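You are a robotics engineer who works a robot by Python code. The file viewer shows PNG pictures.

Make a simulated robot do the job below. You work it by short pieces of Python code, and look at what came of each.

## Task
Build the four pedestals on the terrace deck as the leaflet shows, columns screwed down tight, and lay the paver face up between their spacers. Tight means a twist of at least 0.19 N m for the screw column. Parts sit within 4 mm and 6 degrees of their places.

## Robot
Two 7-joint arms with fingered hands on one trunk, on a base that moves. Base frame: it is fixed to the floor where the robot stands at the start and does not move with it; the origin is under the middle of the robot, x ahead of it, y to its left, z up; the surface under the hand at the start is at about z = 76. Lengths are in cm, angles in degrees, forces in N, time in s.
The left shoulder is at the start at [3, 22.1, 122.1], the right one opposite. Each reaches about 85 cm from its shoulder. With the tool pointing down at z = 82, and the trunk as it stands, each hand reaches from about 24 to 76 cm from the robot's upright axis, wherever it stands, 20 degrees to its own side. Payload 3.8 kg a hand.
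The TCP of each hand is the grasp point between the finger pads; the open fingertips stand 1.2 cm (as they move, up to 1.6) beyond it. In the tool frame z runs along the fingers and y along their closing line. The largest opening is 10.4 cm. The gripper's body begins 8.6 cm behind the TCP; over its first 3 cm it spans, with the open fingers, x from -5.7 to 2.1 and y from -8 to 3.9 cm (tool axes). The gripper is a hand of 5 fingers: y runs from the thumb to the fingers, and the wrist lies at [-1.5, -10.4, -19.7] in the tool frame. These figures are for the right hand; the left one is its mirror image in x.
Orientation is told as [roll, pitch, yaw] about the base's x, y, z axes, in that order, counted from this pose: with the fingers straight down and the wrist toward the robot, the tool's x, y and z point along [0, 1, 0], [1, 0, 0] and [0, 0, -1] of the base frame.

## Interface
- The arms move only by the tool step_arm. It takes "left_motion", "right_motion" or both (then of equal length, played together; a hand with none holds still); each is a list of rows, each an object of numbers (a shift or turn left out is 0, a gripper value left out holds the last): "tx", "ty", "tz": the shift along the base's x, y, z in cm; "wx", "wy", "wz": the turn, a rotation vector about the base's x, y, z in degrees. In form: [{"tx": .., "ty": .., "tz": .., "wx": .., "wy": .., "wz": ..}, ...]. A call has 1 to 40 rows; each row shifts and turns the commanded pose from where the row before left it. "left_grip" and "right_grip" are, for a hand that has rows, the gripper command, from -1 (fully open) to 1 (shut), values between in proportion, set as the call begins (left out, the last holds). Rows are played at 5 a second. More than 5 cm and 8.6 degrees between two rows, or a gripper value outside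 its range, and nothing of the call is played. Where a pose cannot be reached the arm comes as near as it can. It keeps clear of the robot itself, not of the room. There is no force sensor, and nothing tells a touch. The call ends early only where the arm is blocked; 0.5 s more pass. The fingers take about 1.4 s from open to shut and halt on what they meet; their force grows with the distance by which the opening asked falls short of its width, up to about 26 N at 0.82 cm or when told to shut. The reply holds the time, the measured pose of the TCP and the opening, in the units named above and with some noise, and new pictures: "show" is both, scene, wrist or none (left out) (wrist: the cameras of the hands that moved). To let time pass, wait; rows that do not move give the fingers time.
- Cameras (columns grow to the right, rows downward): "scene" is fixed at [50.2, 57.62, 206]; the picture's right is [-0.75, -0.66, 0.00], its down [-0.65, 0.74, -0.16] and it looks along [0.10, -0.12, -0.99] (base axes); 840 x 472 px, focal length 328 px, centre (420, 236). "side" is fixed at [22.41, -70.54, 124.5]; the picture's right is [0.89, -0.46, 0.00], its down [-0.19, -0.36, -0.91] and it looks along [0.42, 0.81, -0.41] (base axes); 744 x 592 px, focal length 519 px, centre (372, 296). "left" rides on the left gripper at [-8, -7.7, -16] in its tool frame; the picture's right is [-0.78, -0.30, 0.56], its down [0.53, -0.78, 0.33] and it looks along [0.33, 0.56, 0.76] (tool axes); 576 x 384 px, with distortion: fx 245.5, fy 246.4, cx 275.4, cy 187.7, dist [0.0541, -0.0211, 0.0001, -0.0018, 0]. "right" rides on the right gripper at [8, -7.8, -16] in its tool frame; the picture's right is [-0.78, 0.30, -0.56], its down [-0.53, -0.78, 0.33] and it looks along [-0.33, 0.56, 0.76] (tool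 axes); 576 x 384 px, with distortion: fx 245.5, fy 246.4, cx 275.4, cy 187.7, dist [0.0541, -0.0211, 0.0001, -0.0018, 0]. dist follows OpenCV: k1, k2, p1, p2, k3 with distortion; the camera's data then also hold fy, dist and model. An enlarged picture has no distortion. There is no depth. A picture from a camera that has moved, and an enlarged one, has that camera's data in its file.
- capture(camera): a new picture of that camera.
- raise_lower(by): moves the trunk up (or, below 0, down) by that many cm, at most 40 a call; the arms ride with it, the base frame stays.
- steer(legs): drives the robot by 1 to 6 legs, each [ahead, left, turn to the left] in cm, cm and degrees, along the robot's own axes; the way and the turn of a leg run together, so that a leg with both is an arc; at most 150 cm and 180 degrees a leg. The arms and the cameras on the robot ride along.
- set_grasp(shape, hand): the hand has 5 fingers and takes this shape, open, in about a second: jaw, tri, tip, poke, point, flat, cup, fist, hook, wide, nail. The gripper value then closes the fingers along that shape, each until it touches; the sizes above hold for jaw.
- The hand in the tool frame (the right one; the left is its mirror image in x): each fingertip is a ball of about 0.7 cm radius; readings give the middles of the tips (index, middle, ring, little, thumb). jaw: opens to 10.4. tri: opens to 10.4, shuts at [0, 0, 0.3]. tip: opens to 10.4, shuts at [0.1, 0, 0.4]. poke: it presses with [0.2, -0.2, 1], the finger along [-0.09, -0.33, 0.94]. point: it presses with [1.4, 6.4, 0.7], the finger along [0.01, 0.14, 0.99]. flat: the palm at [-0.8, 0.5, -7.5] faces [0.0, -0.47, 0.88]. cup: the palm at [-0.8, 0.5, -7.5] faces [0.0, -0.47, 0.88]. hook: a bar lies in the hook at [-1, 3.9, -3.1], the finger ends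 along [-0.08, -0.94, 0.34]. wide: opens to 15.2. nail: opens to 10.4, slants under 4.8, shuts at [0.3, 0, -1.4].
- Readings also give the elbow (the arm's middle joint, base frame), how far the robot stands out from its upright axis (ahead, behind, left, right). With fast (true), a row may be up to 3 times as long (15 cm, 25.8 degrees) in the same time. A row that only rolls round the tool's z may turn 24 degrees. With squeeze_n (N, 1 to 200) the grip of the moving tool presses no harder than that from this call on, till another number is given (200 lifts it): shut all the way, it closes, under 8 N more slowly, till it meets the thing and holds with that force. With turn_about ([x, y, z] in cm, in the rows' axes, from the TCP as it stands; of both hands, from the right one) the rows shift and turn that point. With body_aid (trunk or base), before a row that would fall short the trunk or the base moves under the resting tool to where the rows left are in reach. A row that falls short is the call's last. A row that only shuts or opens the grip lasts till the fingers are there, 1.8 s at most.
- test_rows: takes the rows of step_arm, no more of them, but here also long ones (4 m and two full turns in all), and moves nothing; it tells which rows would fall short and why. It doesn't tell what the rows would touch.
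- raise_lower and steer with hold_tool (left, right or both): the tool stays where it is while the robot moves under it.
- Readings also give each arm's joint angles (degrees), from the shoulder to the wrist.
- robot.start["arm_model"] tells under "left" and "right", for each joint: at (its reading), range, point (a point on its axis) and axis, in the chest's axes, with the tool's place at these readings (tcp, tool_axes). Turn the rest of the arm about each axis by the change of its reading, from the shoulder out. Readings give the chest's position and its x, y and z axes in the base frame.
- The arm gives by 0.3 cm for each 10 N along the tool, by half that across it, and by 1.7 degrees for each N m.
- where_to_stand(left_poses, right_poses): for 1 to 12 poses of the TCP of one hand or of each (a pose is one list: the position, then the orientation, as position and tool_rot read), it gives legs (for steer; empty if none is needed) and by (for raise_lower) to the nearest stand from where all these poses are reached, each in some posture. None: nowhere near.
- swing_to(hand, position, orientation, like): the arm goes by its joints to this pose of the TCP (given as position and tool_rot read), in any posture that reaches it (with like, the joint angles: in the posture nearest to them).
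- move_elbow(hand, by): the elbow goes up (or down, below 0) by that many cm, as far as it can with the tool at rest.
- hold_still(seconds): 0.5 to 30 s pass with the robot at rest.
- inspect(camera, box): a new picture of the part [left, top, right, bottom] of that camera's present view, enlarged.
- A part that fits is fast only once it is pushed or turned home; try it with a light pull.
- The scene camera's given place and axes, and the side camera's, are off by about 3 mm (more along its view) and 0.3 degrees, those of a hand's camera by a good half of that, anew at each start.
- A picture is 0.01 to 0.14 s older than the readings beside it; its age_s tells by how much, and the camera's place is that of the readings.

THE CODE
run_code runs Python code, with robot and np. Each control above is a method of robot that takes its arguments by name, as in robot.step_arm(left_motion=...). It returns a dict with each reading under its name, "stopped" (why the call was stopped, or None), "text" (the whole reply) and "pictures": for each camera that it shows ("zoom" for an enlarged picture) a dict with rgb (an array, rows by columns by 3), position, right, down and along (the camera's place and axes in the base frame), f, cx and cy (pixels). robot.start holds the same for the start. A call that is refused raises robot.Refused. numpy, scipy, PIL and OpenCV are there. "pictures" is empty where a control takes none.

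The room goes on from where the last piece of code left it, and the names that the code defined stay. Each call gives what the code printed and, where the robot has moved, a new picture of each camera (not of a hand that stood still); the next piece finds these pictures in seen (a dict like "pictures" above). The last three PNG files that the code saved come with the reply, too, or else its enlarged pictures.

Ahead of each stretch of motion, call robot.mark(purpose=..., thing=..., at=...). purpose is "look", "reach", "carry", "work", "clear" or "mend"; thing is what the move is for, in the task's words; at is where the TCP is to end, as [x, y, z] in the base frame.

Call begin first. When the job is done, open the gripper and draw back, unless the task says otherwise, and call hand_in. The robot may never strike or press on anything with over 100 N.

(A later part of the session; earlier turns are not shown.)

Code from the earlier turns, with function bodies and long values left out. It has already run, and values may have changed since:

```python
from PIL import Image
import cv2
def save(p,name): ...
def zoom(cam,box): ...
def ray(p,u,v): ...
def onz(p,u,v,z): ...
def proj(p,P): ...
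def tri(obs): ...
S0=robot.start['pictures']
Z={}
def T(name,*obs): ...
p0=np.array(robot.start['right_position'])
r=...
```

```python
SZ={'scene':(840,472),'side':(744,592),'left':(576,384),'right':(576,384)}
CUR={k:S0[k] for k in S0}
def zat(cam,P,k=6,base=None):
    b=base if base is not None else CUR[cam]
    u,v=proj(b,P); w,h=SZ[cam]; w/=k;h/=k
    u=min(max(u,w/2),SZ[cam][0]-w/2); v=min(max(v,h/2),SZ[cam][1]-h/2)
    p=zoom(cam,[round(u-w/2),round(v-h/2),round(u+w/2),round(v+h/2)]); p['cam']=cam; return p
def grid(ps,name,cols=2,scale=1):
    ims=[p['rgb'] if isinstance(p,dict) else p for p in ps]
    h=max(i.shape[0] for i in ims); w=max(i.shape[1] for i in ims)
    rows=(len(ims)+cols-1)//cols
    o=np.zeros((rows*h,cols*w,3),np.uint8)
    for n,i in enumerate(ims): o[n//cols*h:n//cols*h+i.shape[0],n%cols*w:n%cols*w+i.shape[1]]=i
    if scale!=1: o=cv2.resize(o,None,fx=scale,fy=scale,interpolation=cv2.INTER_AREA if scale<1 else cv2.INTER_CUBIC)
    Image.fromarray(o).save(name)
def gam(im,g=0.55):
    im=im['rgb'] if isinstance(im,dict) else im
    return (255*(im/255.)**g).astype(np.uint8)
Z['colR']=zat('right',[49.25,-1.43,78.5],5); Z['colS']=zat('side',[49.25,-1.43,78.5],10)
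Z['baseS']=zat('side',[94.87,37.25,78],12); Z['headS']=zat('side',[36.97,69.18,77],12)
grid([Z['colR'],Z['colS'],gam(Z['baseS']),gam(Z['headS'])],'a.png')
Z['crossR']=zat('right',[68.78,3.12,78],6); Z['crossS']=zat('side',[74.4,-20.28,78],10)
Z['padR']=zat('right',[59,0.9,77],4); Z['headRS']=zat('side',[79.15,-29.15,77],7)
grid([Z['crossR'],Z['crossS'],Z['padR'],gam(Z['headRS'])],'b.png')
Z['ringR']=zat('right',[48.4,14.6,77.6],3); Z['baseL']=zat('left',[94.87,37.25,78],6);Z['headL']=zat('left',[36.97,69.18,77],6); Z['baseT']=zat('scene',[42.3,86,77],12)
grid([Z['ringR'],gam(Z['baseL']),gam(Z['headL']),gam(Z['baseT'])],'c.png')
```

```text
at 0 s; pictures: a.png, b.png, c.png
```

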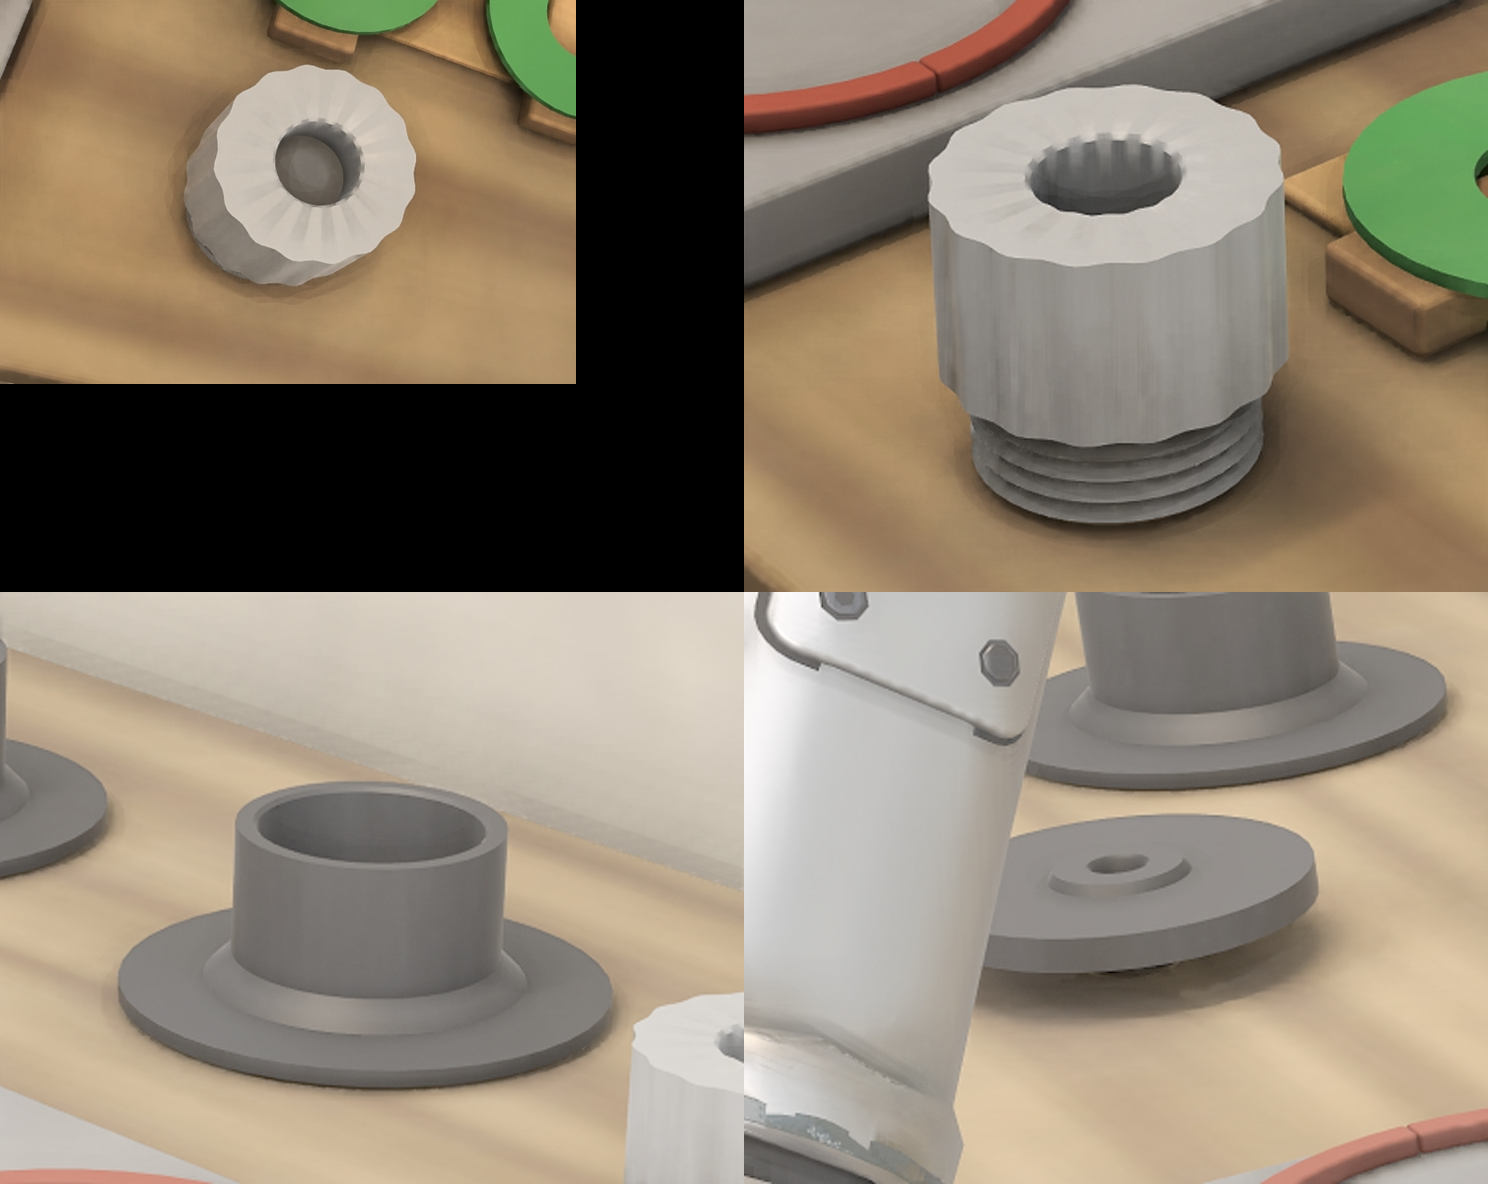

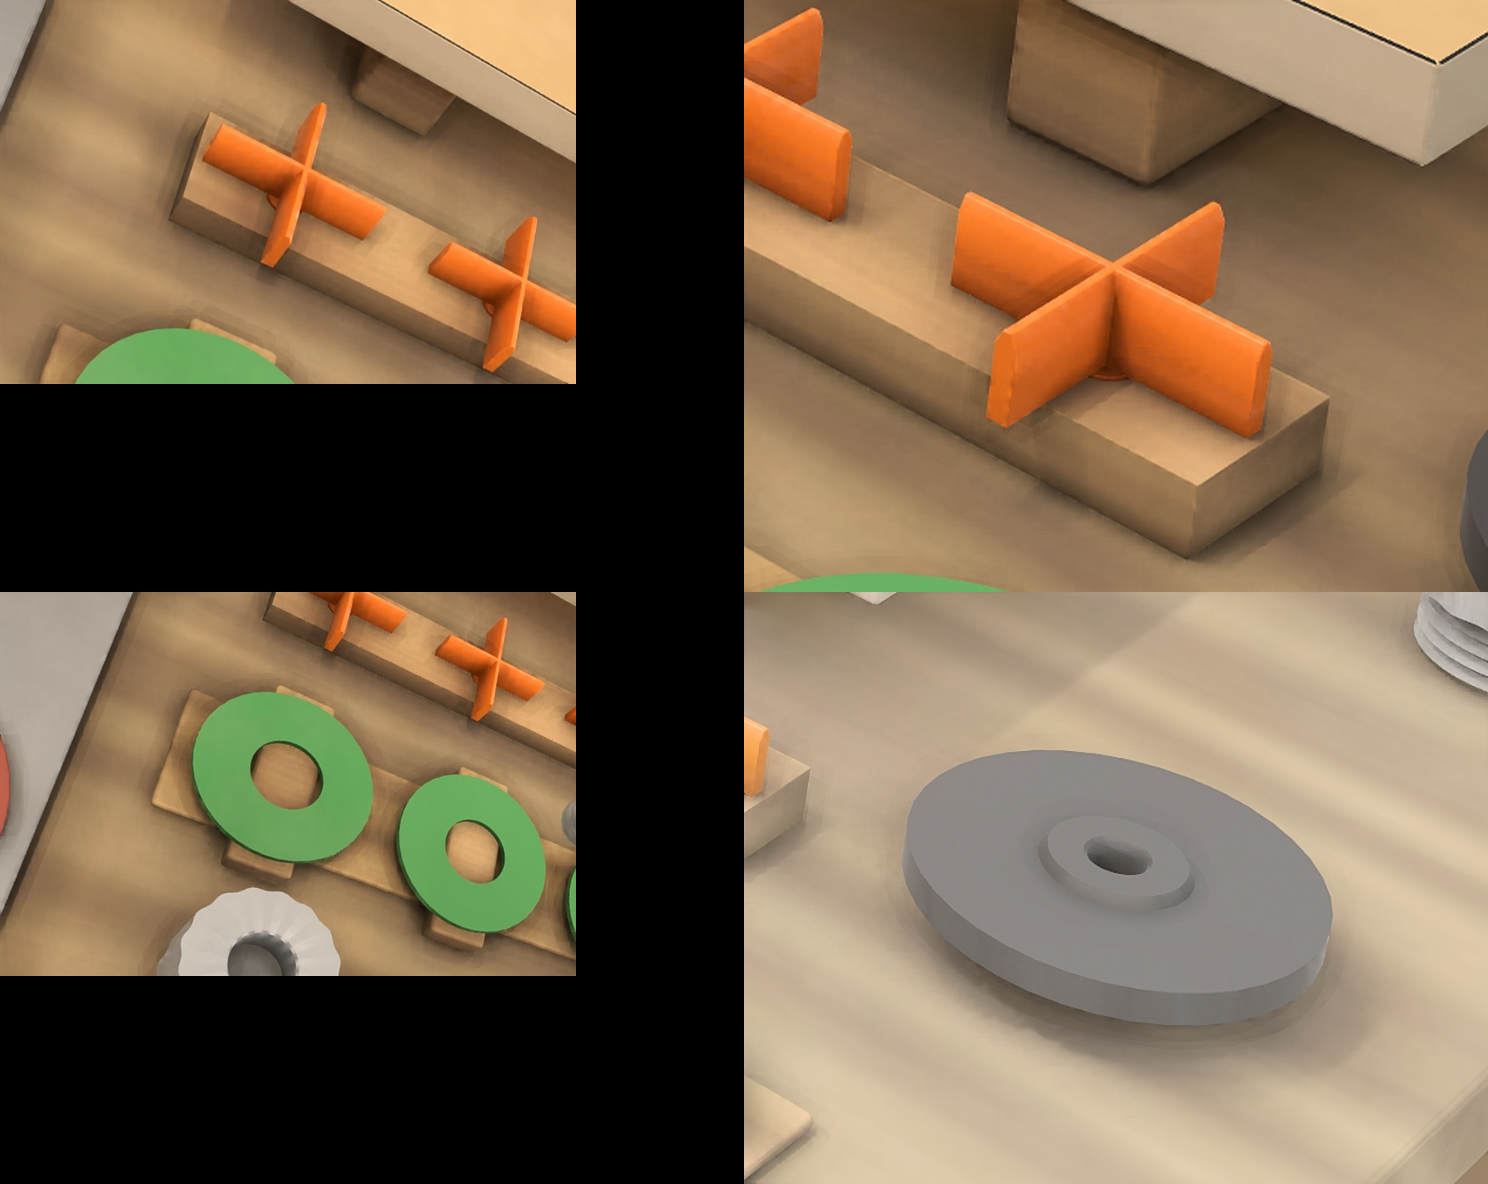

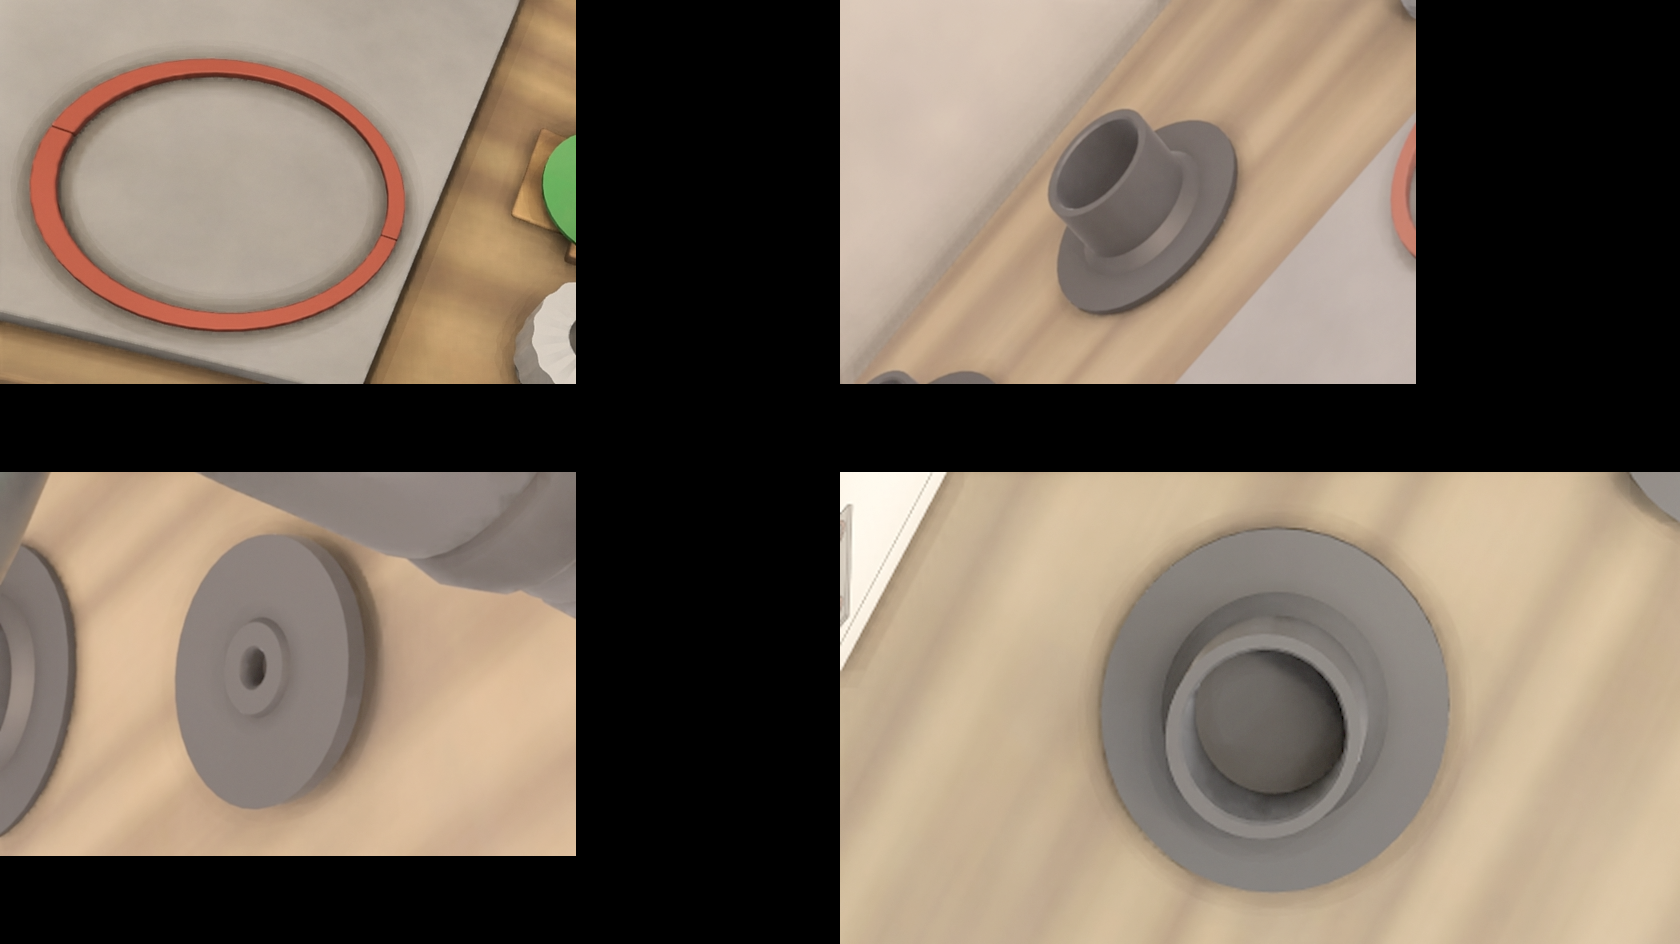

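```python
from scipy.optimize import least_squares
from scipy.ndimage import map_coordinates, gaussian_filter, gaussian_filter1d
from scipy.spatial.transform import Rotation as Rot
def circ(c,r,th):
    th=np.asarray(th); return np.stack([c[0]+r*np.cos(th),c[1]+r*np.sin(th),c[2]+0*th],-1)
def chan(p,kind):
    key='_ch'+kind
    if key not in p:
        im=p['rgb'].astype(float)
        if kind=='red': g=(im[...,0]-im[...,1])[...,None]
        elif kind=='green': g=(im[...,1]-im[...,0])[...,None]
        elif kind=='log': g=np.log(im+8)*60
        else: g=im
        p[key]=gaussian_filter(g,(0.8,0.8,0))
    return p[key]
def edges(p,c,r,th,kind='rgb',w=8,sign=0,minm=2.0):
    g=chan(p,kind); P=proj(p,circ(c,r,th)); Tn=proj(p,circ(c,r,th+1e-3))-P
    N=np.stack([Tn[:,1],-Tn[:,0]],-1); N/=np.linalg.norm(N,axis=1)[:,None]
    Po=proj(p,circ(c,r*1.01,th))-P; N*=np.sign((N*Po).sum(1))[:,None]
    s=np.arange(-w,w+.01,.25); Q=P[:,None]+s[None,:,None]*N[:,None]
    H,W=g.shape[:2]
    prof=np.stack([map_coordinates(g[...,k],[Q[...,1]-.5,Q[...,0]-.5],order=1,mode='nearest') for k in range(g.shape[2])],-1)
    d=gaussian_filter1d(prof,2,axis=1,order=1)*4
    m=np.linalg.norm(d,axis=2)/np.sqrt(g.shape[2]) if sign==0 else sign*d.mean(2)
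    i=m.argmax(1); ok=(i>1)&(i<len(s)-2)&(m.max(1)>minm)&(Q[...,0].min(1)>1)&(Q[...,0].max(1)<W-1)&(Q[...,1].min(1)>1)&(Q[...,1].max(1)<H-1)
    return (P+s[i][:,None]*N)[ok],N[ok],th[ok]
def arc(p,c,part='all',n=90,half=80):
    a=np.arctan2(p['position'][1]-c[1],p['position'][0]-c[0])
    if part=='all': return np.linspace(0,2*np.pi,n,endpoint=False)
    if part=='near': return a+np.radians(np.linspace(-half,half,n//2))
    if part=='far': return a+np.pi+np.radians(np.linspace(-half,half,n//2))
def fitm(ps,c0,model,free='xy',ws=(14,6,3),verbose=True,rfree=False):
    # model: list of (dz,r,part,kind,sign[,half]); returns centre, radii
    c=np.array(c0,float); idx=['xyz'.index(k) for k in free]; rs=np.array([m[1] for m in model],float)
    for w in ws:
        E=[]
        for p in ps:
            for j,m in enumerate(model):
                cc=c+[0,0,m[0]]; e=edges(p,cc,rs[j],arc(p,cc,m[2],half=m[5] if len(m)>5 else 80),m[3],w,m[4]); E.append((p,j,e))
        def res(x):
            cc=c.copy(); cc[idx]=x[:len(idx)]; rr=x[len(idx):] if rfree else rs
            return np.concatenate([((proj(p,circ(cc+[0,0,model[j][0]],rr[j],e[2]))-e[0])*e[1]).sum(1) for p,j,e in E if len(e[2])])
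        x0=np.r_[c[idx],rs] if rfree else c[idx]
        s=least_squares(res,x0,loss='cauchy',f_scale=max(w/6,.6)); c[idx]=s.x[:len(idx)]
        if rfree: rs=s.x[len(idx):]
    r=res(s.x); info=dict(c=c,rs=rs,E=E,n=int((abs(r)<1).sum()),N=len(r),med=np.median(abs(r)),model=model,r=r)
    if verbose: print(c,rs if rfree else '','inl %d/%d med %.2f'%(info['n'],info['N'],info['med']))
    return info
def draw(p,c,model,g=1,rs=None,col=(0,255,255)):
    im=(gam(p,g) if g!=1 else p['rgb']).copy()
    for j,m in enumerate(model):
        for q in proj(p,circ(np.array(c)+[0,0,m[0]],m[1] if rs is None else rs[j],np.linspace(0,6.283,60))):
            cv2.circle(im,(int(q[0]),int(q[1])),1,col,-1)
    return im
RING0=dict(FR=[77.96,21.4,77.67],NR=[48.4,14.5,77.67],FL=[70.9,51,77.67],NL=[41.3,44,77.67])
RM=[(0,6.05,'far','red',-1),(0,5.4,'near','red',1)]
ZR={};ims=[]
for n,c in RING0.items():
    for cam in ('scene','side','left','right'):
        u,v=proj(CUR[cam],c)
        if not(0<u<SZ[cam][0] and 0<v<SZ[cam][1]): continue
        d=np.linalg.norm(np.array(c)-CUR[cam]['position']); k=min(6,SZ[cam][1]/(17/d*CUR[cam]['f']))
        p=zat(cam,c,k); ZR[n,cam]=p; print(n,cam,end=' ')
        f=fitm([p],c,RM,ws=(20,8,3),rfree=True); ims.append(cv2.resize(draw(p,f['c'],RM,rs=f['rs']),None,fx=.6,fy=.6))
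grid(ims,'a.png',4)
```

```text
FR scene [78.02 21.36 77.67] [6.29 5.59] inl 90/90 med 0.01
FR side [77.98 21.4  77.67] [6.23 5.6 ] inl 90/90 med 0.23
FR left [78.9  21.65 77.67] [6.38 5.69] inl 90/90 med 0.22
FR right [78.92 21.81 77.67] [6.42 5.69] inl 66/67 med 0.20
NR scene [48.34 14.28 77.67] [6.28 5.58] inl 90/90 med 0.01
NR side [48.28 14.49 77.67] [6.24 5.61] inl 90/90 med 0.24
NR left [48.7  14.42 77.67] [6.38 5.68] inl 90/90 med 0.02
NR right [48.69 14.57 77.67] [6.37 5.67] inl 89/90 med 0.20
FL scene [70.89 51.05 77.67] [6.29 5.58] inl 90/90 med 0.01
FL side [70.86 50.82 77.67] [6.22 5.59] inl 61/62 med 0.20
FL left [71.65 51.82 77.67] [6.39 5.7 ] inl 45/45 med 0.04
NL scene [41.23 43.94 77.67] [6.27 5.58] inl 90/90 med 0.01
NL side [41.22 43.97 77.67] [6.22 5.59] inl 90/90 med 0.24
NL left [41.46 44.56 77.67] [6.38 5.67] inl 90/90 med 0.02
NL right Traceback (most recent call last):
  File "code10", line 64, in <module>
    f=fitm([p],c,RM,ws=(20,8,3),rfree=True); ims.append(cv2.resize(draw(p,f['c'],RM,rs=f['rs']),None,fx=.6,fy=.6))
  File "code10", line 44, in fitm
    s=least_squares(res,x0,loss='cauchy',f_scale=max(w/6,.6)); c[idx]=s.x[:len(idx)]
  File "code10", line 42, in res
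    return np.concatenate([((proj(p,circ(cc+[0,0,model[j][0]],rr[j],e[2]))-e[0])*e[1]).sum(1) for p,j,e in E if len(e[2])])
           ~~~~~~~~~~~~~~^^^^^^^^^^^^^^^^^^^^^^^^^^^^^^^^^^^^^^^^^^^^^^^^^^^^^^^^^^^^^^^^^^^^^^^^^^^^^^^^^^^^^^^^^^^^^^^^^^
ValueError: need at least one array to concatenate
at 0 s; pictures: 059_zoom.png, 060_zoom.png, 061_zoom.png
```

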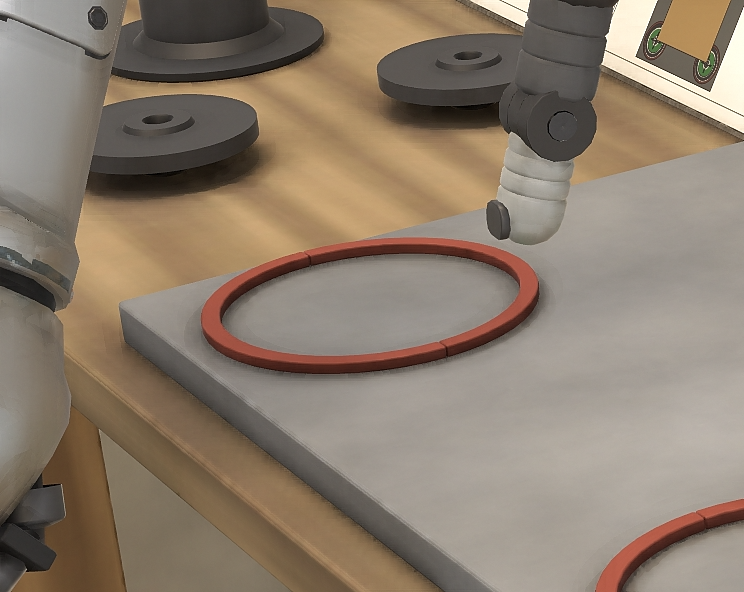

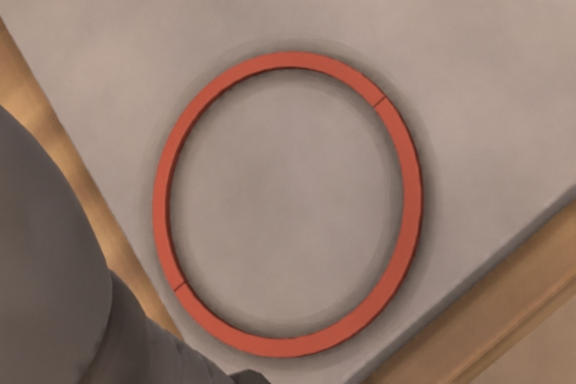

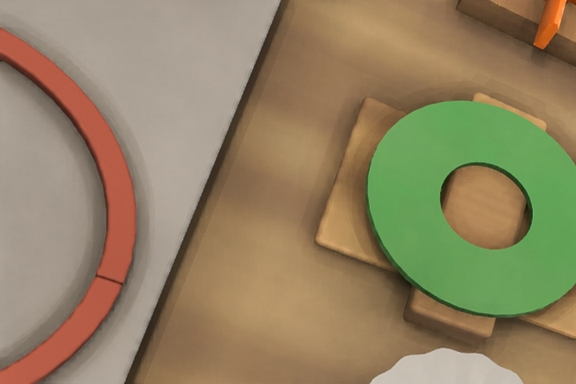

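```python
for k in ZR:
    if k[1] in('left','right'): print(k,np.round(ZR[k]['position'],3),np.array2string(np.array(ZR[k]['along']),precision=4),np.array2string(np.array(ZR[k]['right']),precision=4))
for i in range(4):
    r=robot.capture(camera='right'); p=r['pictures']['right']; print(list(r.keys()),p['position'],np.array2string(np.array(p['along']),precision=4))
print(S0['right']['position'],np.array2string(np.array(S0['right']['along']),precision=4))
print(r['text'])
print([m for m in dir(robot) if not m.startswith('_')])
```

```text
('FR', 'left') [ 26.06  27.39 119.61] [ 0.5533  0.333  -0.7635] [-0.2975 -0.7771 -0.5546]
('FR', 'right') [ 35.32   4.08 115.33] [ 0.5555 -0.3343 -0.7613] [ 0.2966 -0.7758  0.557 ]
('NR', 'left') [ 26.06  27.39 119.61] [ 0.5533  0.333  -0.7635] [-0.2975 -0.7771 -0.5546]
('NR', 'right') [ 35.32   4.08 115.33] [ 0.5555 -0.3343 -0.7613] [ 0.2966 -0.7758  0.557 ]
('FL', 'left') [ 26.06  27.39 119.61] [ 0.5533  0.333  -0.7635] [-0.2975 -0.7771 -0.5546]
('NL', 'left') [ 26.06  27.39 119.61] [ 0.5533  0.333  -0.7635] [-0.2975 -0.7771 -0.5546]
('NL', 'right') [ 35.32   4.08 115.33] [ 0.5555 -0.3343 -0.7613] [ 0.2966 -0.7758  0.557 ]
['stopped', 'text', 'taken', 'pictures'] [ 35.32   4.08 115.33] [ 0.5555 -0.3343 -0.7613]
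['stopped', 'text', 'taken', 'pictures'] [ 35.32   4.08 115.33] [ 0.5555 -0.3343 -0.7613]
['stopped', 'text', 'taken', 'pictures'] [ 35.32   4.08 115.33] [ 0.5555 -0.3343 -0.7613]
['stopped', 'text', 'taken', 'pictures'] [ 35.32   4.08 115.33] [ 0.5555 -0.3343 -0.7613]
[ 35.32   4.08 115.33] [ 0.5555 -0.3343 -0.7613]
taken
['Refused', 'start']
at 0 s; pictures: none, as the robot has not moved
```

```python
def edges(p,c,r,th,kind='rgb',w=8,sign=0,minm=1.0):
    g=chan(p,kind); P=proj(p,circ(c,r,th)); Tn=proj(p,circ(c,r,th+1e-3))-P
    N=np.stack([Tn[:,1],-Tn[:,0]],-1); N/=np.linalg.norm(N,axis=1)[:,None]
    Po=proj(p,circ(c,r*1.01,th))-P; N*=np.sign((N*Po).sum(1))[:,None]
    pts,ok=search(g,P,N,w,sign,minm)
    return pts[ok],N[ok],th[ok]
def search(g,P,N,w,sign,minm):
    s=np.arange(-w-1,w+1.01,.25); Q=P[:,None]+s[None,:,None]*N[:,None]
    H,W=g.shape[:2]
    prof=np.stack([map_coordinates(g[...,k],[Q[...,1]-.5,Q[...,0]-.5],order=1,mode='nearest') for k in range(g.shape[2])],-1)
    d=gaussian_filter1d(prof,3,axis=1,order=1,mode='nearest')*4
    m=np.linalg.norm(d,axis=2)/np.sqrt(g.shape[2]) if sign==0 else sign*d.mean(2)
    i=m.argmax(1); ok=(i>2)&(i<len(s)-3)&(m.max(1)>minm)&(Q[...,0].min(1)>1)&(Q[...,0].max(1)<W-1)&(Q[...,1].min(1)>1)&(Q[...,1].max(1)<H-1)
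    i=np.clip(i,1,len(s)-2); k=np.arange(len(i)); a,b,c=m[k,i-1],m[k,i],m[k,i+1]
    off=np.clip(0.5*(a-c)/(a-2*b+c-1e-9),-1,1)*.25
    return P+(s[i]+off)[:,None]*N,ok
def autozoom(cam,c,size,kmax=6):
    d=np.linalg.norm(np.array(c)-CUR[cam]['position']); u,v=proj(CUR[cam],c)
    st=1+((u-CUR[cam]['cx'])**2+(v-CUR[cam]['cy'])**2)/CUR[cam]['f']**2
    k=max(1.0,min(kmax,SZ[cam][1]/(size/d*CUR[cam]['f']*st**.75)))
    return zat(cam,c,k)
def crop(im,p,c,size,out=300):
    d=(np.array(c)-p['position'])@np.array(p['along']); u,v=proj(p,c); h=size/2/d*p['f']
    M=np.array([[out/2/h,0,out/2-u*out/2/h],[0,out/2/h,out/2-v*out/2/h]])
    return cv2.warpAffine(im,M,(out,out),flags=cv2.INTER_AREA)
MOD=dict(ring=[(0,6.27,'far','red',-1,100),(0,5.6,'near','red',1,100)],
 pad=[(0,3.9,'far','green',-1,95),(0,1.58,'near','green',1,95)],
 col=[(0,2.68,'far','rgb',-1,95),(0,1.15,'near','rgb',1,80)],
 head=[(-.3,4.0,'far','log',1,90)],
 base=[(0,2.97,'near','log',0,100),(0,2.55,'near','log',1,90),(-3.7,5.35,'far','log',1,90)])
PT=dict(FR=('ring',[77.96,21.4,77.67]),NR=('ring',[48.4,14.5,77.67]),FL=('ring',[70.9,51,77.67]),NL=('ring',[41.3,44,77.67]),
 p1=('pad',[58.98,.9,77]),p2=('pad',[61.15,-8.33,77]),p3=('pad',[63.4,-17.6,77]),p4=('pad',[65.63,-26.81,77]),
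 c1=('col',[49.25,-1.43,80.9]),c2=('col',[92.77,19.45,80.8]),c3=('col',[102.69,21.17,80.8]),c4=('col',[96.95,-25.9,80.9]))
VIS=dict(FR='scene side left right',NR='scene side left right',FL='scene side left',NL='scene side left',p1='scene side left right',p2='scene side right',p3='scene side',p4='scene side',
 c1='scene side right',c2='scene side left',c3='scene side left',c4='scene side right')
OBS=[];ims=[]
def guess(p,c,cam):
    c=np.array(c,float)
    return c+[0,0,.6] if cam in('left','right') else c
for n,(kind,c) in PT.items():
    for cam in VIS[n].split():
        sz=dict(ring=16,pad=11,col=9)[kind]
        g=guess(None,c,cam); p=autozoom(cam,g,sz); print(n,cam,end=' ')
        f=fitm([p],g,MOD[kind],ws=(12,6,3),rfree=True); ims.append(crop(draw(p,f['c'],MOD[kind],rs=f['rs']),p,f['c'],sz,220))
        OBS.append(dict(name=n,cam=cam,view=0,p={k:v for k,v in p.items() if k!='rgb' and k[0]!='_'},c=f['c'],rs=f['rs'],kind=kind))
grid(ims,'a.png',8)
```

```text
FR scene [78.02 21.36 77.67] [6.29 5.59] inl 90/90 med 0.06
FR side [77.96 21.37 77.67] [6.26 5.59] inl 89/90 med 0.29
FR left [78.12 21.72 78.27] [6.3 5.6] inl 90/90 med 0.13
FR right [78.21 21.52 78.27] [6.3  5.59] inl 69/69 med 0.17
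NR scene [48.34 14.28 77.67] [6.28 5.58] inl 90/90 med 0.07
NR side [48.27 14.47 77.67] [6.27 5.59] inl 89/90 med 0.31
NR left [48.36 14.61 78.27] [6.29 5.59] inl 90/90 med 0.09
NR right [48.47 14.4  78.27] [6.27 5.57] inl 90/90 med 0.14
FL scene [70.89 51.05 77.67] [6.29 5.58] inl 90/90 med 0.05
FL side [70.84 50.77 77.67] [6.25 5.57] inl 67/69 med 0.27
FL left [70.96 51.45 78.27] [6.31 5.61] inl 45/45 med 0.11
NL scene [41.23 43.95 77.67] [6.28 5.58] inl 90/90 med 0.06
NL side [41.21 43.93 77.67] [6.25 5.58] inl 89/90 med 0.28
NL left [41.24 44.31 78.27] [6.29 5.59] inl 90/90 med 0.09
p1 scene [59.02  0.88 77.  ] [3.99 1.63] inl 90/90 med 0.08
p1 side [58.86  0.93 77.  ] [4.   1.62] inl 89/90 med 0.10
p1 left [59.01  1.24 77.6 ] [4.   1.62] inl 90/90 med 0.15
p1 right [59.1   1.03 77.6 ] [4.   1.63] inl 90/90 med 0.13
p2 scene [61.23 -8.37 77.  ] [3.99 1.64] inl 90/90 med 0.08
p2 side [61.07 -8.28 77.  ] [4.   1.62] inl 89/90 med 0.13
p2 right [61.33 -8.21 77.6 ] [4.   1.63] inl 90/90 med 0.15
p3 scene [ 63.45 -17.63  77.  ] [4.   1.63] inl 90/90 med 0.06
p3 side [ 63.29 -17.5   77.  ] [4.   1.63] inl 89/90 med 0.17
p4 scene [ 65.67 -26.88  77.  ] [4.   1.63] inl 90/90 med 0.08
p4 side [ 65.51 -26.74  77.  ] [4.01 1.63] inl 89/90 med 0.16
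c1 scene [49.27 -1.55 80.9 ] [2.92 1.26] inl 90/90 med 0.20
c1 side [49.12 -1.48 80.9 ] [2.93 1.29] inl 74/90 med 0.44
c1 right [49.31 -1.4  81.5 ] [2.92 1.24] inl 62/90 med 0.30
c2 scene [92.8  19.43 80.8 ] [2.93 1.26] inl 89/90 med 0.17
c2 side [92.73 19.39 80.8 ] [2.91 1.3 ] inl 89/90 med 0.25
c2 left [92.97 19.79 81.4 ] [2.95 1.3 ] inl 83/90 med 0.28
c3 scene [102.77  21.18  80.8 ] [2.93 1.27] inl 90/90 med 0.15
c3 side [102.66  21.07  80.8 ] [2.91 1.29] inl 87/90 med 0.22
c3 left [102.98  21.56  81.4 ] [2.93 1.29] inl 68/71 med 0.23
c4 scene [ 96.98 -25.96  80.9 ] [2.93 1.26] inl 90/90 med 0.15
c4 side [ 96.88 -25.91  80.9 ] [2.91 1.31] inl 77/90 med 0.48
c4 right [ 97.27 -25.89  81.5 ] [2.94 1.31] inl 85/90 med 0.27
at 0 s; pictures: a.png
```

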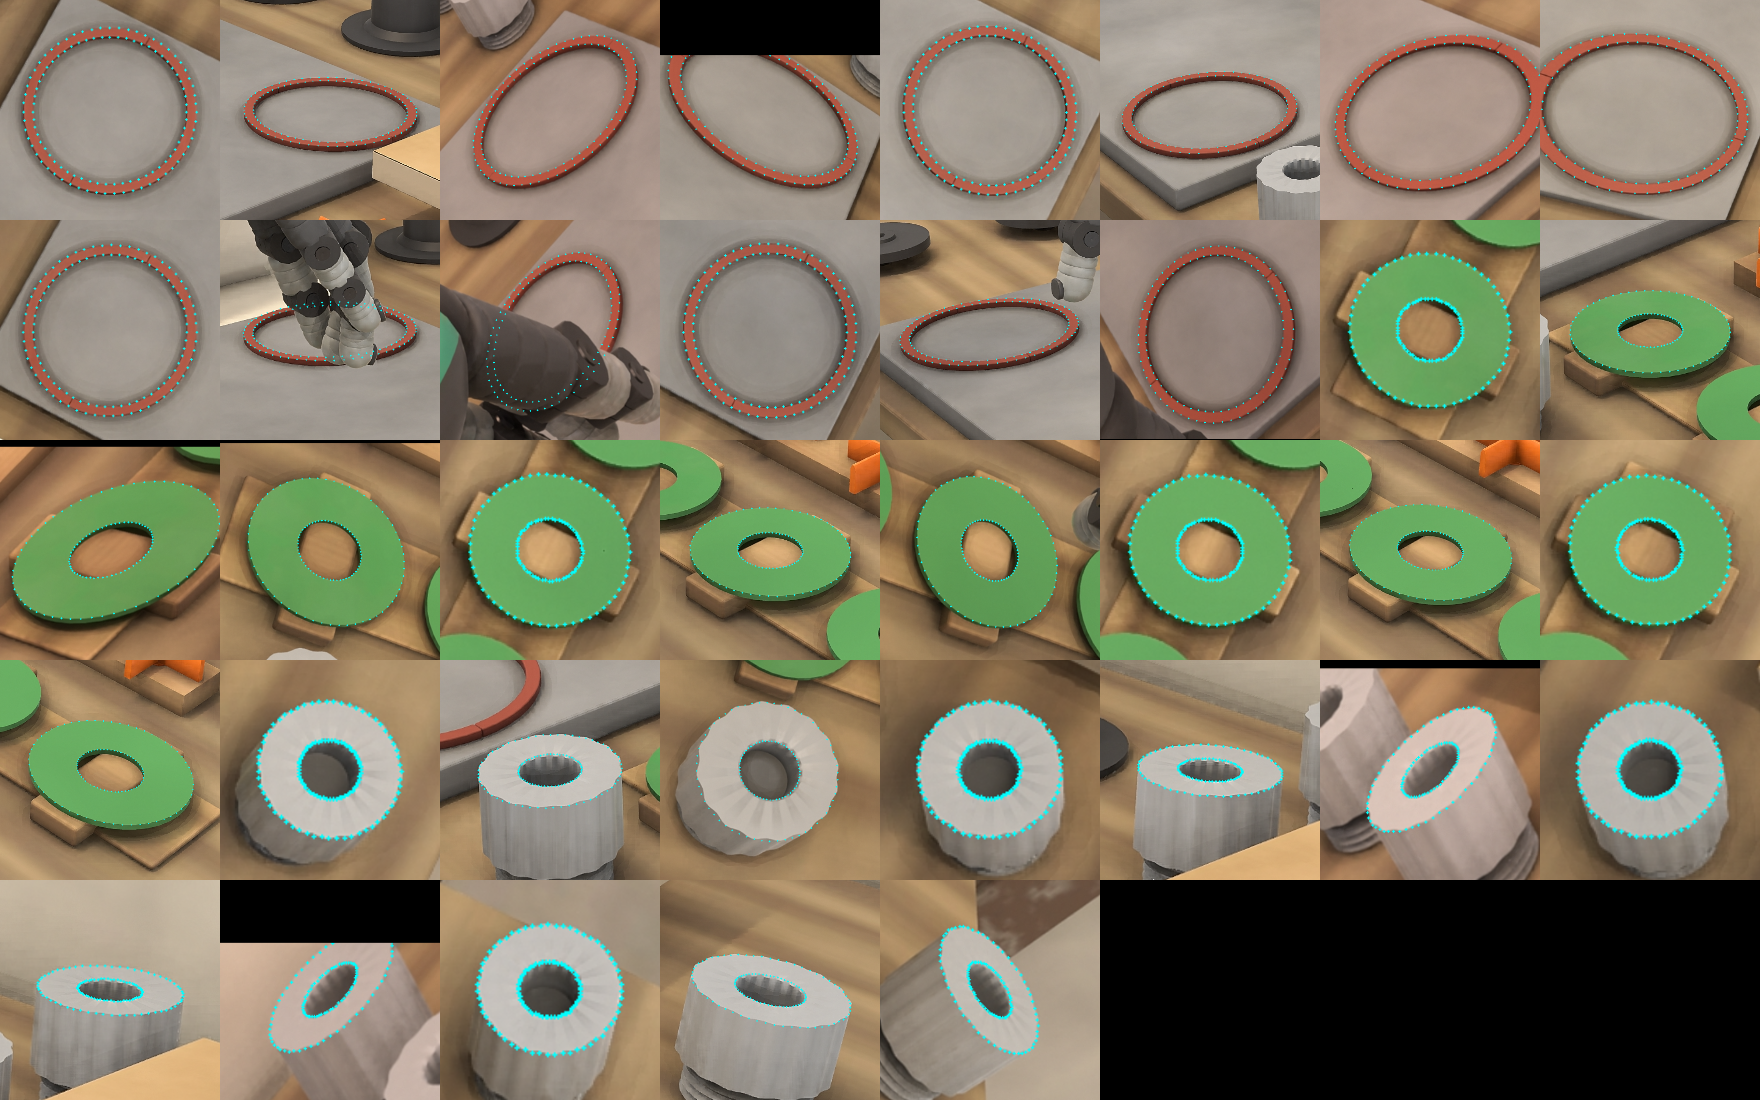

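```python
CAMS=['scene','side','left','right']
CORR={c:np.zeros(6) for c in CAMS}; VC={}
def axes(p): 
    M=np.array([p['right'],p['down'],p['along']],float).T; U,_,Vt=np.linalg.svd(M); return U@Vt
def apply(R,t,x): return R@Rot.from_rotvec(np.radians(x[:3])).as_matrix(), t+R@x[3:]
def cal(p,cam=None,vc=None):
    cam=cam or p['cam']; q=dict(p); q['cam']=cam
    if 'raw' not in q: q['raw']=(axes(p),np.array(p['position'],float))
    R,t=apply(*q['raw'],CORR[cam])
    if vc is not None: R,t=apply(R,t,vc)
    q['right'],q['down'],q['along']=R.T; q['position']=t; return q
def mkobs(name,p,c,view,sig=0.02,r=None):
    R=axes(p); d=R.T@(np.array(c)-p['position']); raw=p.get('raw',(R,np.array(p['position'],float)))
    return dict(name=name,cam=p['cam'],view=view,R=raw[0],t=raw[1],b=d/np.linalg.norm(d),sig=sig,ang=None if r is None else r/np.linalg.norm(d))
DB=[mkobs(o['name'],o['p'],o['c'],0,0.015 if o['kind']!='col' else .03) for o in OBS]
PTS={n:np.array(c,float) for n,(k,c) in PT.items()}
ZG=[['FR','NR','FL','NL'],['p1','p2','p3','p4'],['c1','c2','c3','c4']]
VSIG=(0.06,0.05)
def BA(verbose=True):
    names=sorted({o['name'] for o in DB}); views=sorted({(o['cam'],o['view']) for o in DB if o['cam'] in('left','right')})
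    ni={n:i for i,n in enumerate(names)}; vi={v:i for i,v in enumerate(views)}
    x0=np.r_[np.concatenate([CORR[c] for c in CAMS]),np.concatenate([VC.get(v,np.zeros(6)) for v in views]),np.concatenate([PTS[n] for n in names])]
    nv=len(views); R0=np.array([o['R'] for o in DB]); t0=np.array([o['t'] for o in DB]); B=np.array([o['b'] for o in DB]); sg=np.array([o['sig'] for o in DB])
    ci=np.array([CAMS.index(o['cam']) for o in DB]); wi=np.array([vi.get((o['cam'],o['view']),nv) for o in DB]); pi=np.array([ni[o['name']] for o in DB])
    ps=np.array([[.25,.25,.25,.3,.3,.6]]*2+[[.15,.15,.15,.17,.17,.3]]*2)
    def parts(x):
        C=x[:24].reshape(4,6); V=np.vstack([x[24:24+6*nv].reshape(nv,6),np.zeros(6)]); P=x[24+6*nv:].reshape(-1,3)
        D=C[ci]+V[wi]; R=R0@Rot.from_rotvec(np.radians(D[:,:3])).as_matrix(); t=t0+np.einsum('nij,nj->ni',R0,D[:,3:])
        e=np.cross(P[pi]-t,np.einsum('nij,nj->ni',R,B)); return C,V,P,e
    def res(x):
        C,V,P,e=parts(x); en=e/sg[:,None]; q=(en**2).sum(1,keepdims=True)+1e-12; en=en*np.sqrt(9*np.log1p(q/9)/q)
        z=[(P[ni[a],2]-P[ni[g[0]],2])/.01 for g in [[a for a in g if a in ni] for g in ZG] for a in g[1:]]
        return np.r_[en.ravel(),(C/ps).ravel(),(V[:-1]/np.repeat(VSIG,3)).ravel(),z]
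    s=least_squares(res,x0); C,V,P,e=parts(s.x)
    for i,c in enumerate(CAMS): CORR[c]=C[i].copy()
    for v in views: VC[v]=V[vi[v]].copy()
    for n in names: PTS[n]=P[ni[n]].copy()
    en=np.linalg.norm(e,axis=1); sd=np.sqrt(np.diag(np.linalg.inv(s.jac.T@s.jac)))
    if verbose:
        for i,c in enumerate(CAMS): print(c,CORR[c],'sd',sd[6*i:6*i+6])
        print('rms',np.sqrt((en**2).mean()).round(3),'bad',[(o['name'],o['cam'],o['view'],round(a,2)) for o,a in zip(DB,en) if a>3.5*o['sig']])
        print('pt sd',sd[24+6*nv:].reshape(-1,3)[ni['FR']])
BA()
for n in PTS: print(n,PTS[n])
a=PTS['FR']+PTS['FL']-PTS['NR']-PTS['NL']; b=PTS['FL']+PTS['NL']-PTS['FR']-PTS['NR']
print(np.degrees(np.arctan2(a[1],a[0])),np.degrees(np.arctan2(-b[0],b[1])),np.linalg.norm(a)/2,np.linalg.norm(b)/2)
```

```text
scene [-0.15 -0.02  0.06 -0.   -0.18 -0.39] sd [0.07 0.08 0.09 0.22 0.19 0.36]
side [ 0.22 -0.19 -0.    0.16 -0.19  0.21] sd [0.03 0.08 0.04 0.19 0.17 0.32]
left [-0.    0.06  0.08  0.08  0.03  0.06] sd [0.08 0.08 0.08 0.12 0.12 0.17]
right [-0.14 -0.18 -0.01 -0.08  0.02 -0.13] sd [0.09 0.08 0.09 0.13 0.12 0.16]
rms 0.007 bad []
pt sd [0.21 0.14 0.21]
FR [77.81 21.63 78.28]
NR [48.2  14.58 78.28]
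FL [70.74 51.24 78.28]
NL [41.14 44.19 78.29]
p1 [58.83  1.19 77.53]
p2 [61.04 -8.03 77.53]
p3 [ 63.24 -17.26  77.53]
p4 [ 65.44 -26.48  77.53]
c1 [49.11 -1.25 81.41]
c2 [92.55 19.69 81.41]
c3 [102.48  21.43  81.41]
c4 [ 96.67 -25.57  81.41]
13.395660474454102 13.4220156241698 30.439438939200695 30.442603108518057
at 0 s; pictures: none, as the robot has not moved
```

```python
TH=np.radians(13.41); UA=np.array([np.cos(TH),np.sin(TH),0]); VA=np.array([-np.sin(TH),np.cos(TH),0]); ZA=np.array([0,0,1.])
def W(u,v,z): return u*UA+v*VA+z*ZA
def UV(P): P=np.asarray(P,float); return np.array([P@UA,P@VA,P[2]])
for k in list(Z):
    p=Z[k]; d=[np.linalg.norm(np.array(p['position'])-np.array(S0[c]['position'])) for c in CAMS]; Z[k]=cal(p,CAMS[int(np.argmin(d))])
C0={c:cal(S0[c],c) for c in CAMS}
def cz(cam,c,size,kmax=6): return cal(autozoom(cam,c,size,kmax))
ims=[]
MB=[(0,2.97,'all','log',0),(0,2.55,'near','log',1,90)]
for n,c,cams in [('b1',[94.7,37.5,80.1],'scene side left'),('b2',[91.25,53.65,80.1],'scene side left'),('b3',[89.9,73.2,80.0],'scene side'),('b4',[42.6,85.4,80.1],'scene side')]:
    ps=[cz(cam,c,14) for cam in cams.split()]; Z[n]=ps
    f=fitm(ps,c,MB,free='xyz',ws=(8,4,2),rfree=True); PTS[n]=f['c']
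    for p in ps: ims.append(crop(draw(p,f['c'],MB,.55,rs=f['rs']),p,f['c']-[0,0,1.5],14,330))
grid(ims,'a.png',5)
ims=[]
MH=[(0,4.0,'far','log',1,90)]
for n,c,cams in [('h1',[79,-28.9,78.2],'scene side'),('h2',[51.6,71.7,78.2],'scene side'),('h3',[37.1,69.2,78.2],'scene side left'),('h4',[82.6,90,78.2],'scene')]:
    ps=[cz(cam,c,12) for cam in cams.split()]; Z[n]=ps
    f=fitm(ps,c,MH,free='xyz' if len(ps)>1 else 'xy',ws=(14,6,2),rfree=True); PTS[n]=f['c']
    for p in ps: ims.append(crop(draw(p,f['c'],MH,.55,rs=f['rs']),p,f['c'],12,330))
grid(ims,'b.png',4)
for n in PTS: print(n,UV(PTS[n]))
```

```text
[94.77 37.4  80.22] [2.78 2.77] inl 244/370 med 0.61
[91.35 53.68 80.2 ] [2.77 2.76] inl 256/369 med 0.53
[89.97 73.22 80.18] [2.78 2.76] inl 168/255 med 0.62
[42.55 85.25 80.4 ] [2.94 2.93] inl 82/175 med 1.09
[ 78.96 -28.83  78.13] [4.19] inl 87/89 med 0.08
[51.49 71.78 77.96] [4.61] inl 49/69 med 0.49
[37.01 69.18 78.09] [4.2] inl 93/106 med 0.16
[82.62 90.22 78.2 ] [4.4] inl 29/45 med 0.69
FR [80.71  2.99 78.28]
NR [50.27  3.   78.28]
FL [80.7  33.44 78.28]
NL [50.26 33.44 78.29]
p1 [ 57.51 -12.48  77.53]
p2 [ 57.51 -21.97  77.53]
p3 [ 57.51 -31.45  77.53]
p4 [ 57.51 -40.93  77.53]
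c1 [ 47.48 -12.61  81.41]
c2 [94.59 -2.31 81.41]
c3 [104.66  -2.92  81.41]
c4 [ 88.11 -47.29  81.41]
b1 [100.86  14.4   80.22]
b2 [101.31  31.03  80.2 ]
b3 [104.5   50.36  80.18]
b4 [61.16 73.06 80.4 ]
h1 [ 70.12 -46.36  78.13]
h2 [66.73 57.88 77.96]
h3 [52.05 58.71 78.09]
h4 [101.29  68.6   78.2 ]
at 0 s; pictures: a.png, b.png
```

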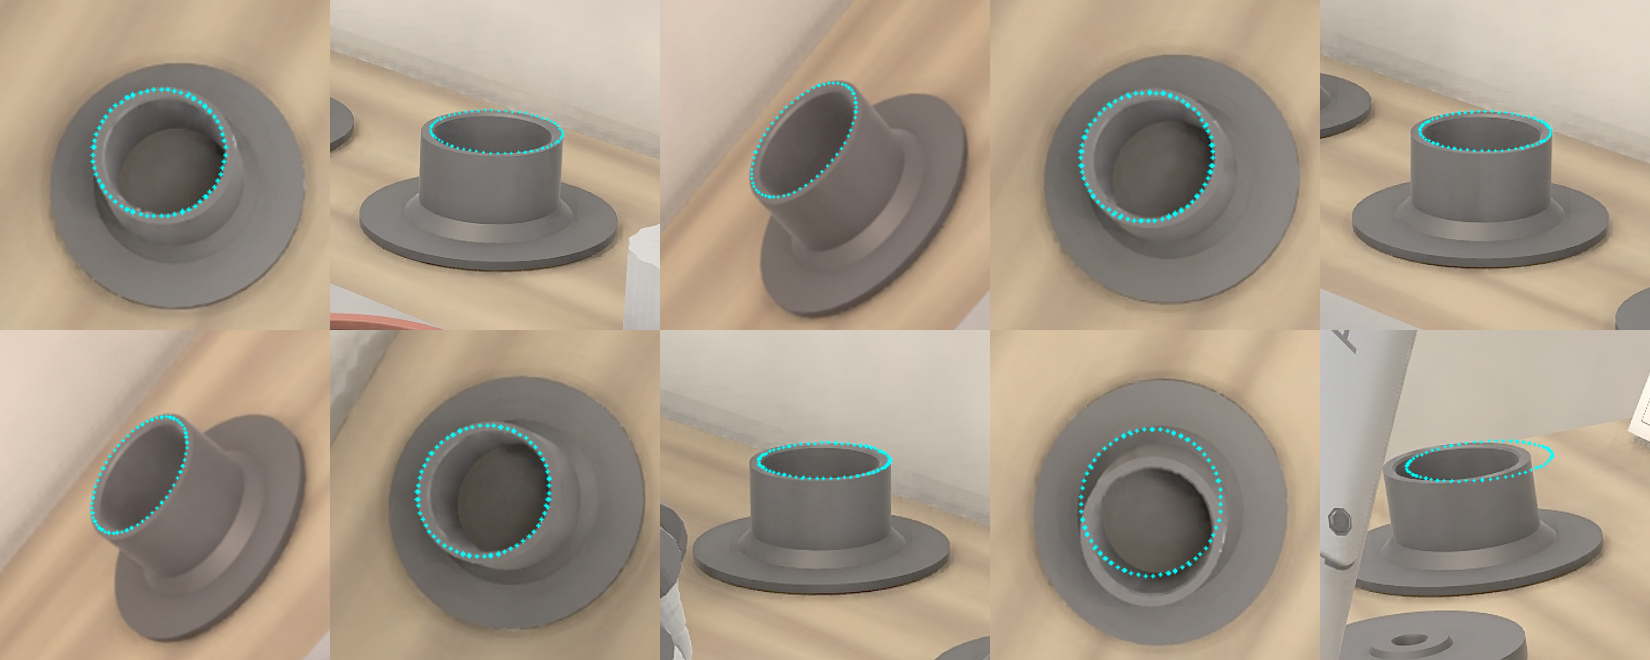

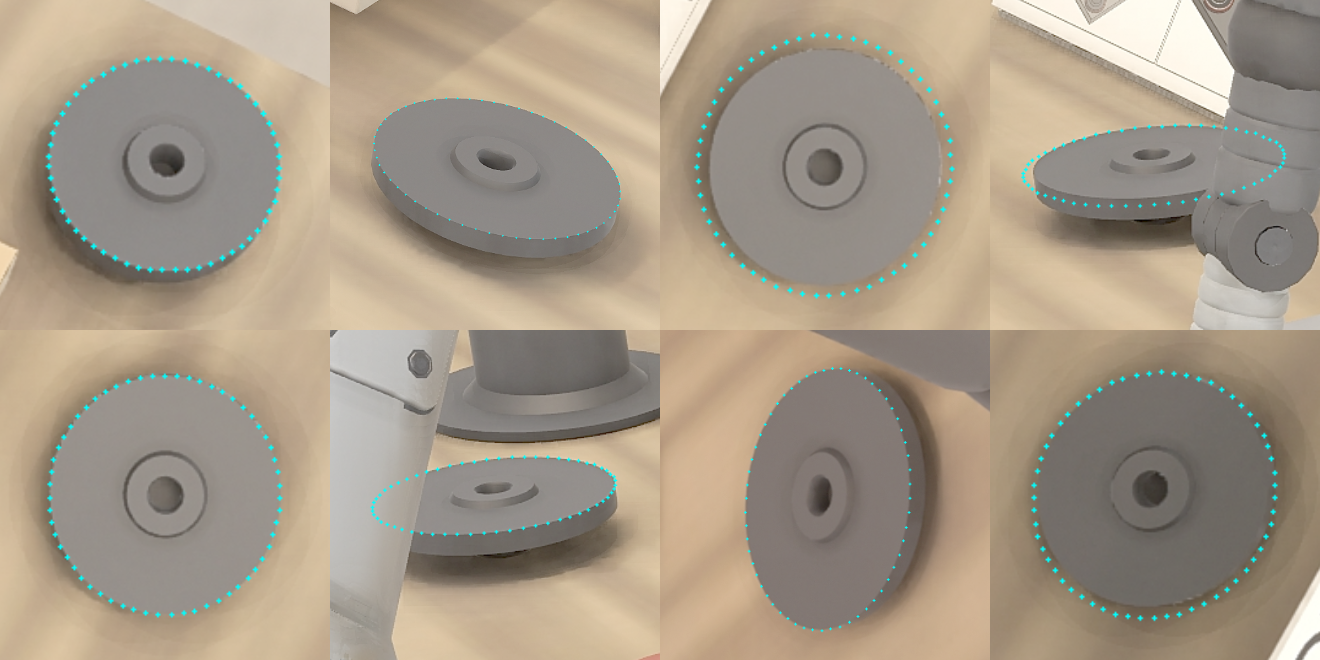

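```python
def chan(p,kind):
    key='_ch'+kind
    if key not in p:
        im=p['rgb'].astype(float)
        if kind=='red': g=(im[...,0]-im[...,1])[...,None]
        elif kind=='green': g=(im[...,1]-im[...,0])[...,None]
        elif kind=='wood': g=((im[...,0]-im[...,2])/(im[...,0]+im[...,2]+10)*300)[...,None]
        elif kind=='log': g=np.log(im+8)*60
        else: g=im
        p[key]=gaussian_filter(g,(0.8,0.8,0))
    return p[key]
ims=[]
MBF=[(0,5.4,'far','wood',1,90),(-.45,5.4,'near','wood',1,90)]
for n,c in [('b1',[94.65,37.5,76.45]),('b2',[91.2,53.75,76.45]),('b3',[89.8,73.3,76.45]),('b4',[42.5,86,76.45])]:
    ps=Z[n]
    f=fitm(ps,c,MBF,free='xyz',ws=(12,5,2),rfree=True); PTS[n]=f['c']
MH=[(0,4.2,'far','wood',1,90),(-.8,4.2,'near','wood',1,80)]
for n in ['h1','h2','h3','h4']:
    c=PTS[n].copy(); c[2]=78.12
    f=fitm(Z[n],c,MH,free='xyz' if n!='h4' else 'xy',ws=(12,5,2),rfree=True); PTS[n]=f['c']
def profile(p,c,name=None,R=6,z0=75,z1=83,s=70):
    # resample picture onto the vertical plane through c that faces the camera
    d=np.array(c)[:2]-p['position'][:2]; d/=np.linalg.norm(d); e=np.array([d[1],-d[0],0])
    a,z=np.meshgrid(np.arange(-R,R,1/s),np.arange(z1,z0,-1/s))
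    P=np.array([c[0],c[1],0])+a[...,None]*e+z[...,None]*ZA; q=proj(p,P)-.5
    im=cv2.remap(p['rgb'],q[...,0].astype(np.float32),q[...,1].astype(np.float32),cv2.INTER_CUBIC); im=gam(im,.6).copy()
    for zz in np.arange(np.ceil(z0),z1):
        y=int((z1-zz)*s); im[y:y+1,::4]=(0,255,255); cv2.putText(im,str(int(zz)),(2,y-2),0,.45,(255,255,0),1)
    for aa in range(-int(R),int(R)+1):
        x=int((aa+R)*s); im[::4,x:x+1]=(0,255,255)
    return im
grid([profile(zat('side',PTS['b2']+[0,0,2],10) | {} if False else Z['b2'][1],PTS['b2'],z0=73.5,z1=82),profile(Z['colS'],PTS['c1'],z0=74.5,z1=83),profile(Z['h3'][1],PTS['h3'],z0=74,z1=81),profile(Z['h1'][1],PTS['h1'],z0=73.5,z1=81.5)],'a.png')
```

```text
[94.56 37.36 76.56] [5.4  5.38] inl 201/243 med 0.53
[91.14 53.59 76.56] [5.4  5.39] inl 184/242 med 0.46
[89.76 73.13 76.57] [5.4  5.43] inl 136/166 med 0.35
[41.72 86.17 76.59] [5.41 5.46] inl 125/147 med 0.25
[ 78.97 -28.83  78.11] [4.18 4.16] inl 161/180 med 0.19
[51.45 71.82 78.06] [4.19 4.18] inl 141/152 med 0.37
[37.01 69.17 78.08] [4.18 4.15] inl 237/247 med 0.26
[82.81 90.14 78.12] [4.19 4.18] inl 90/90 med 0.16
at 0 s; pictures: a.png
```

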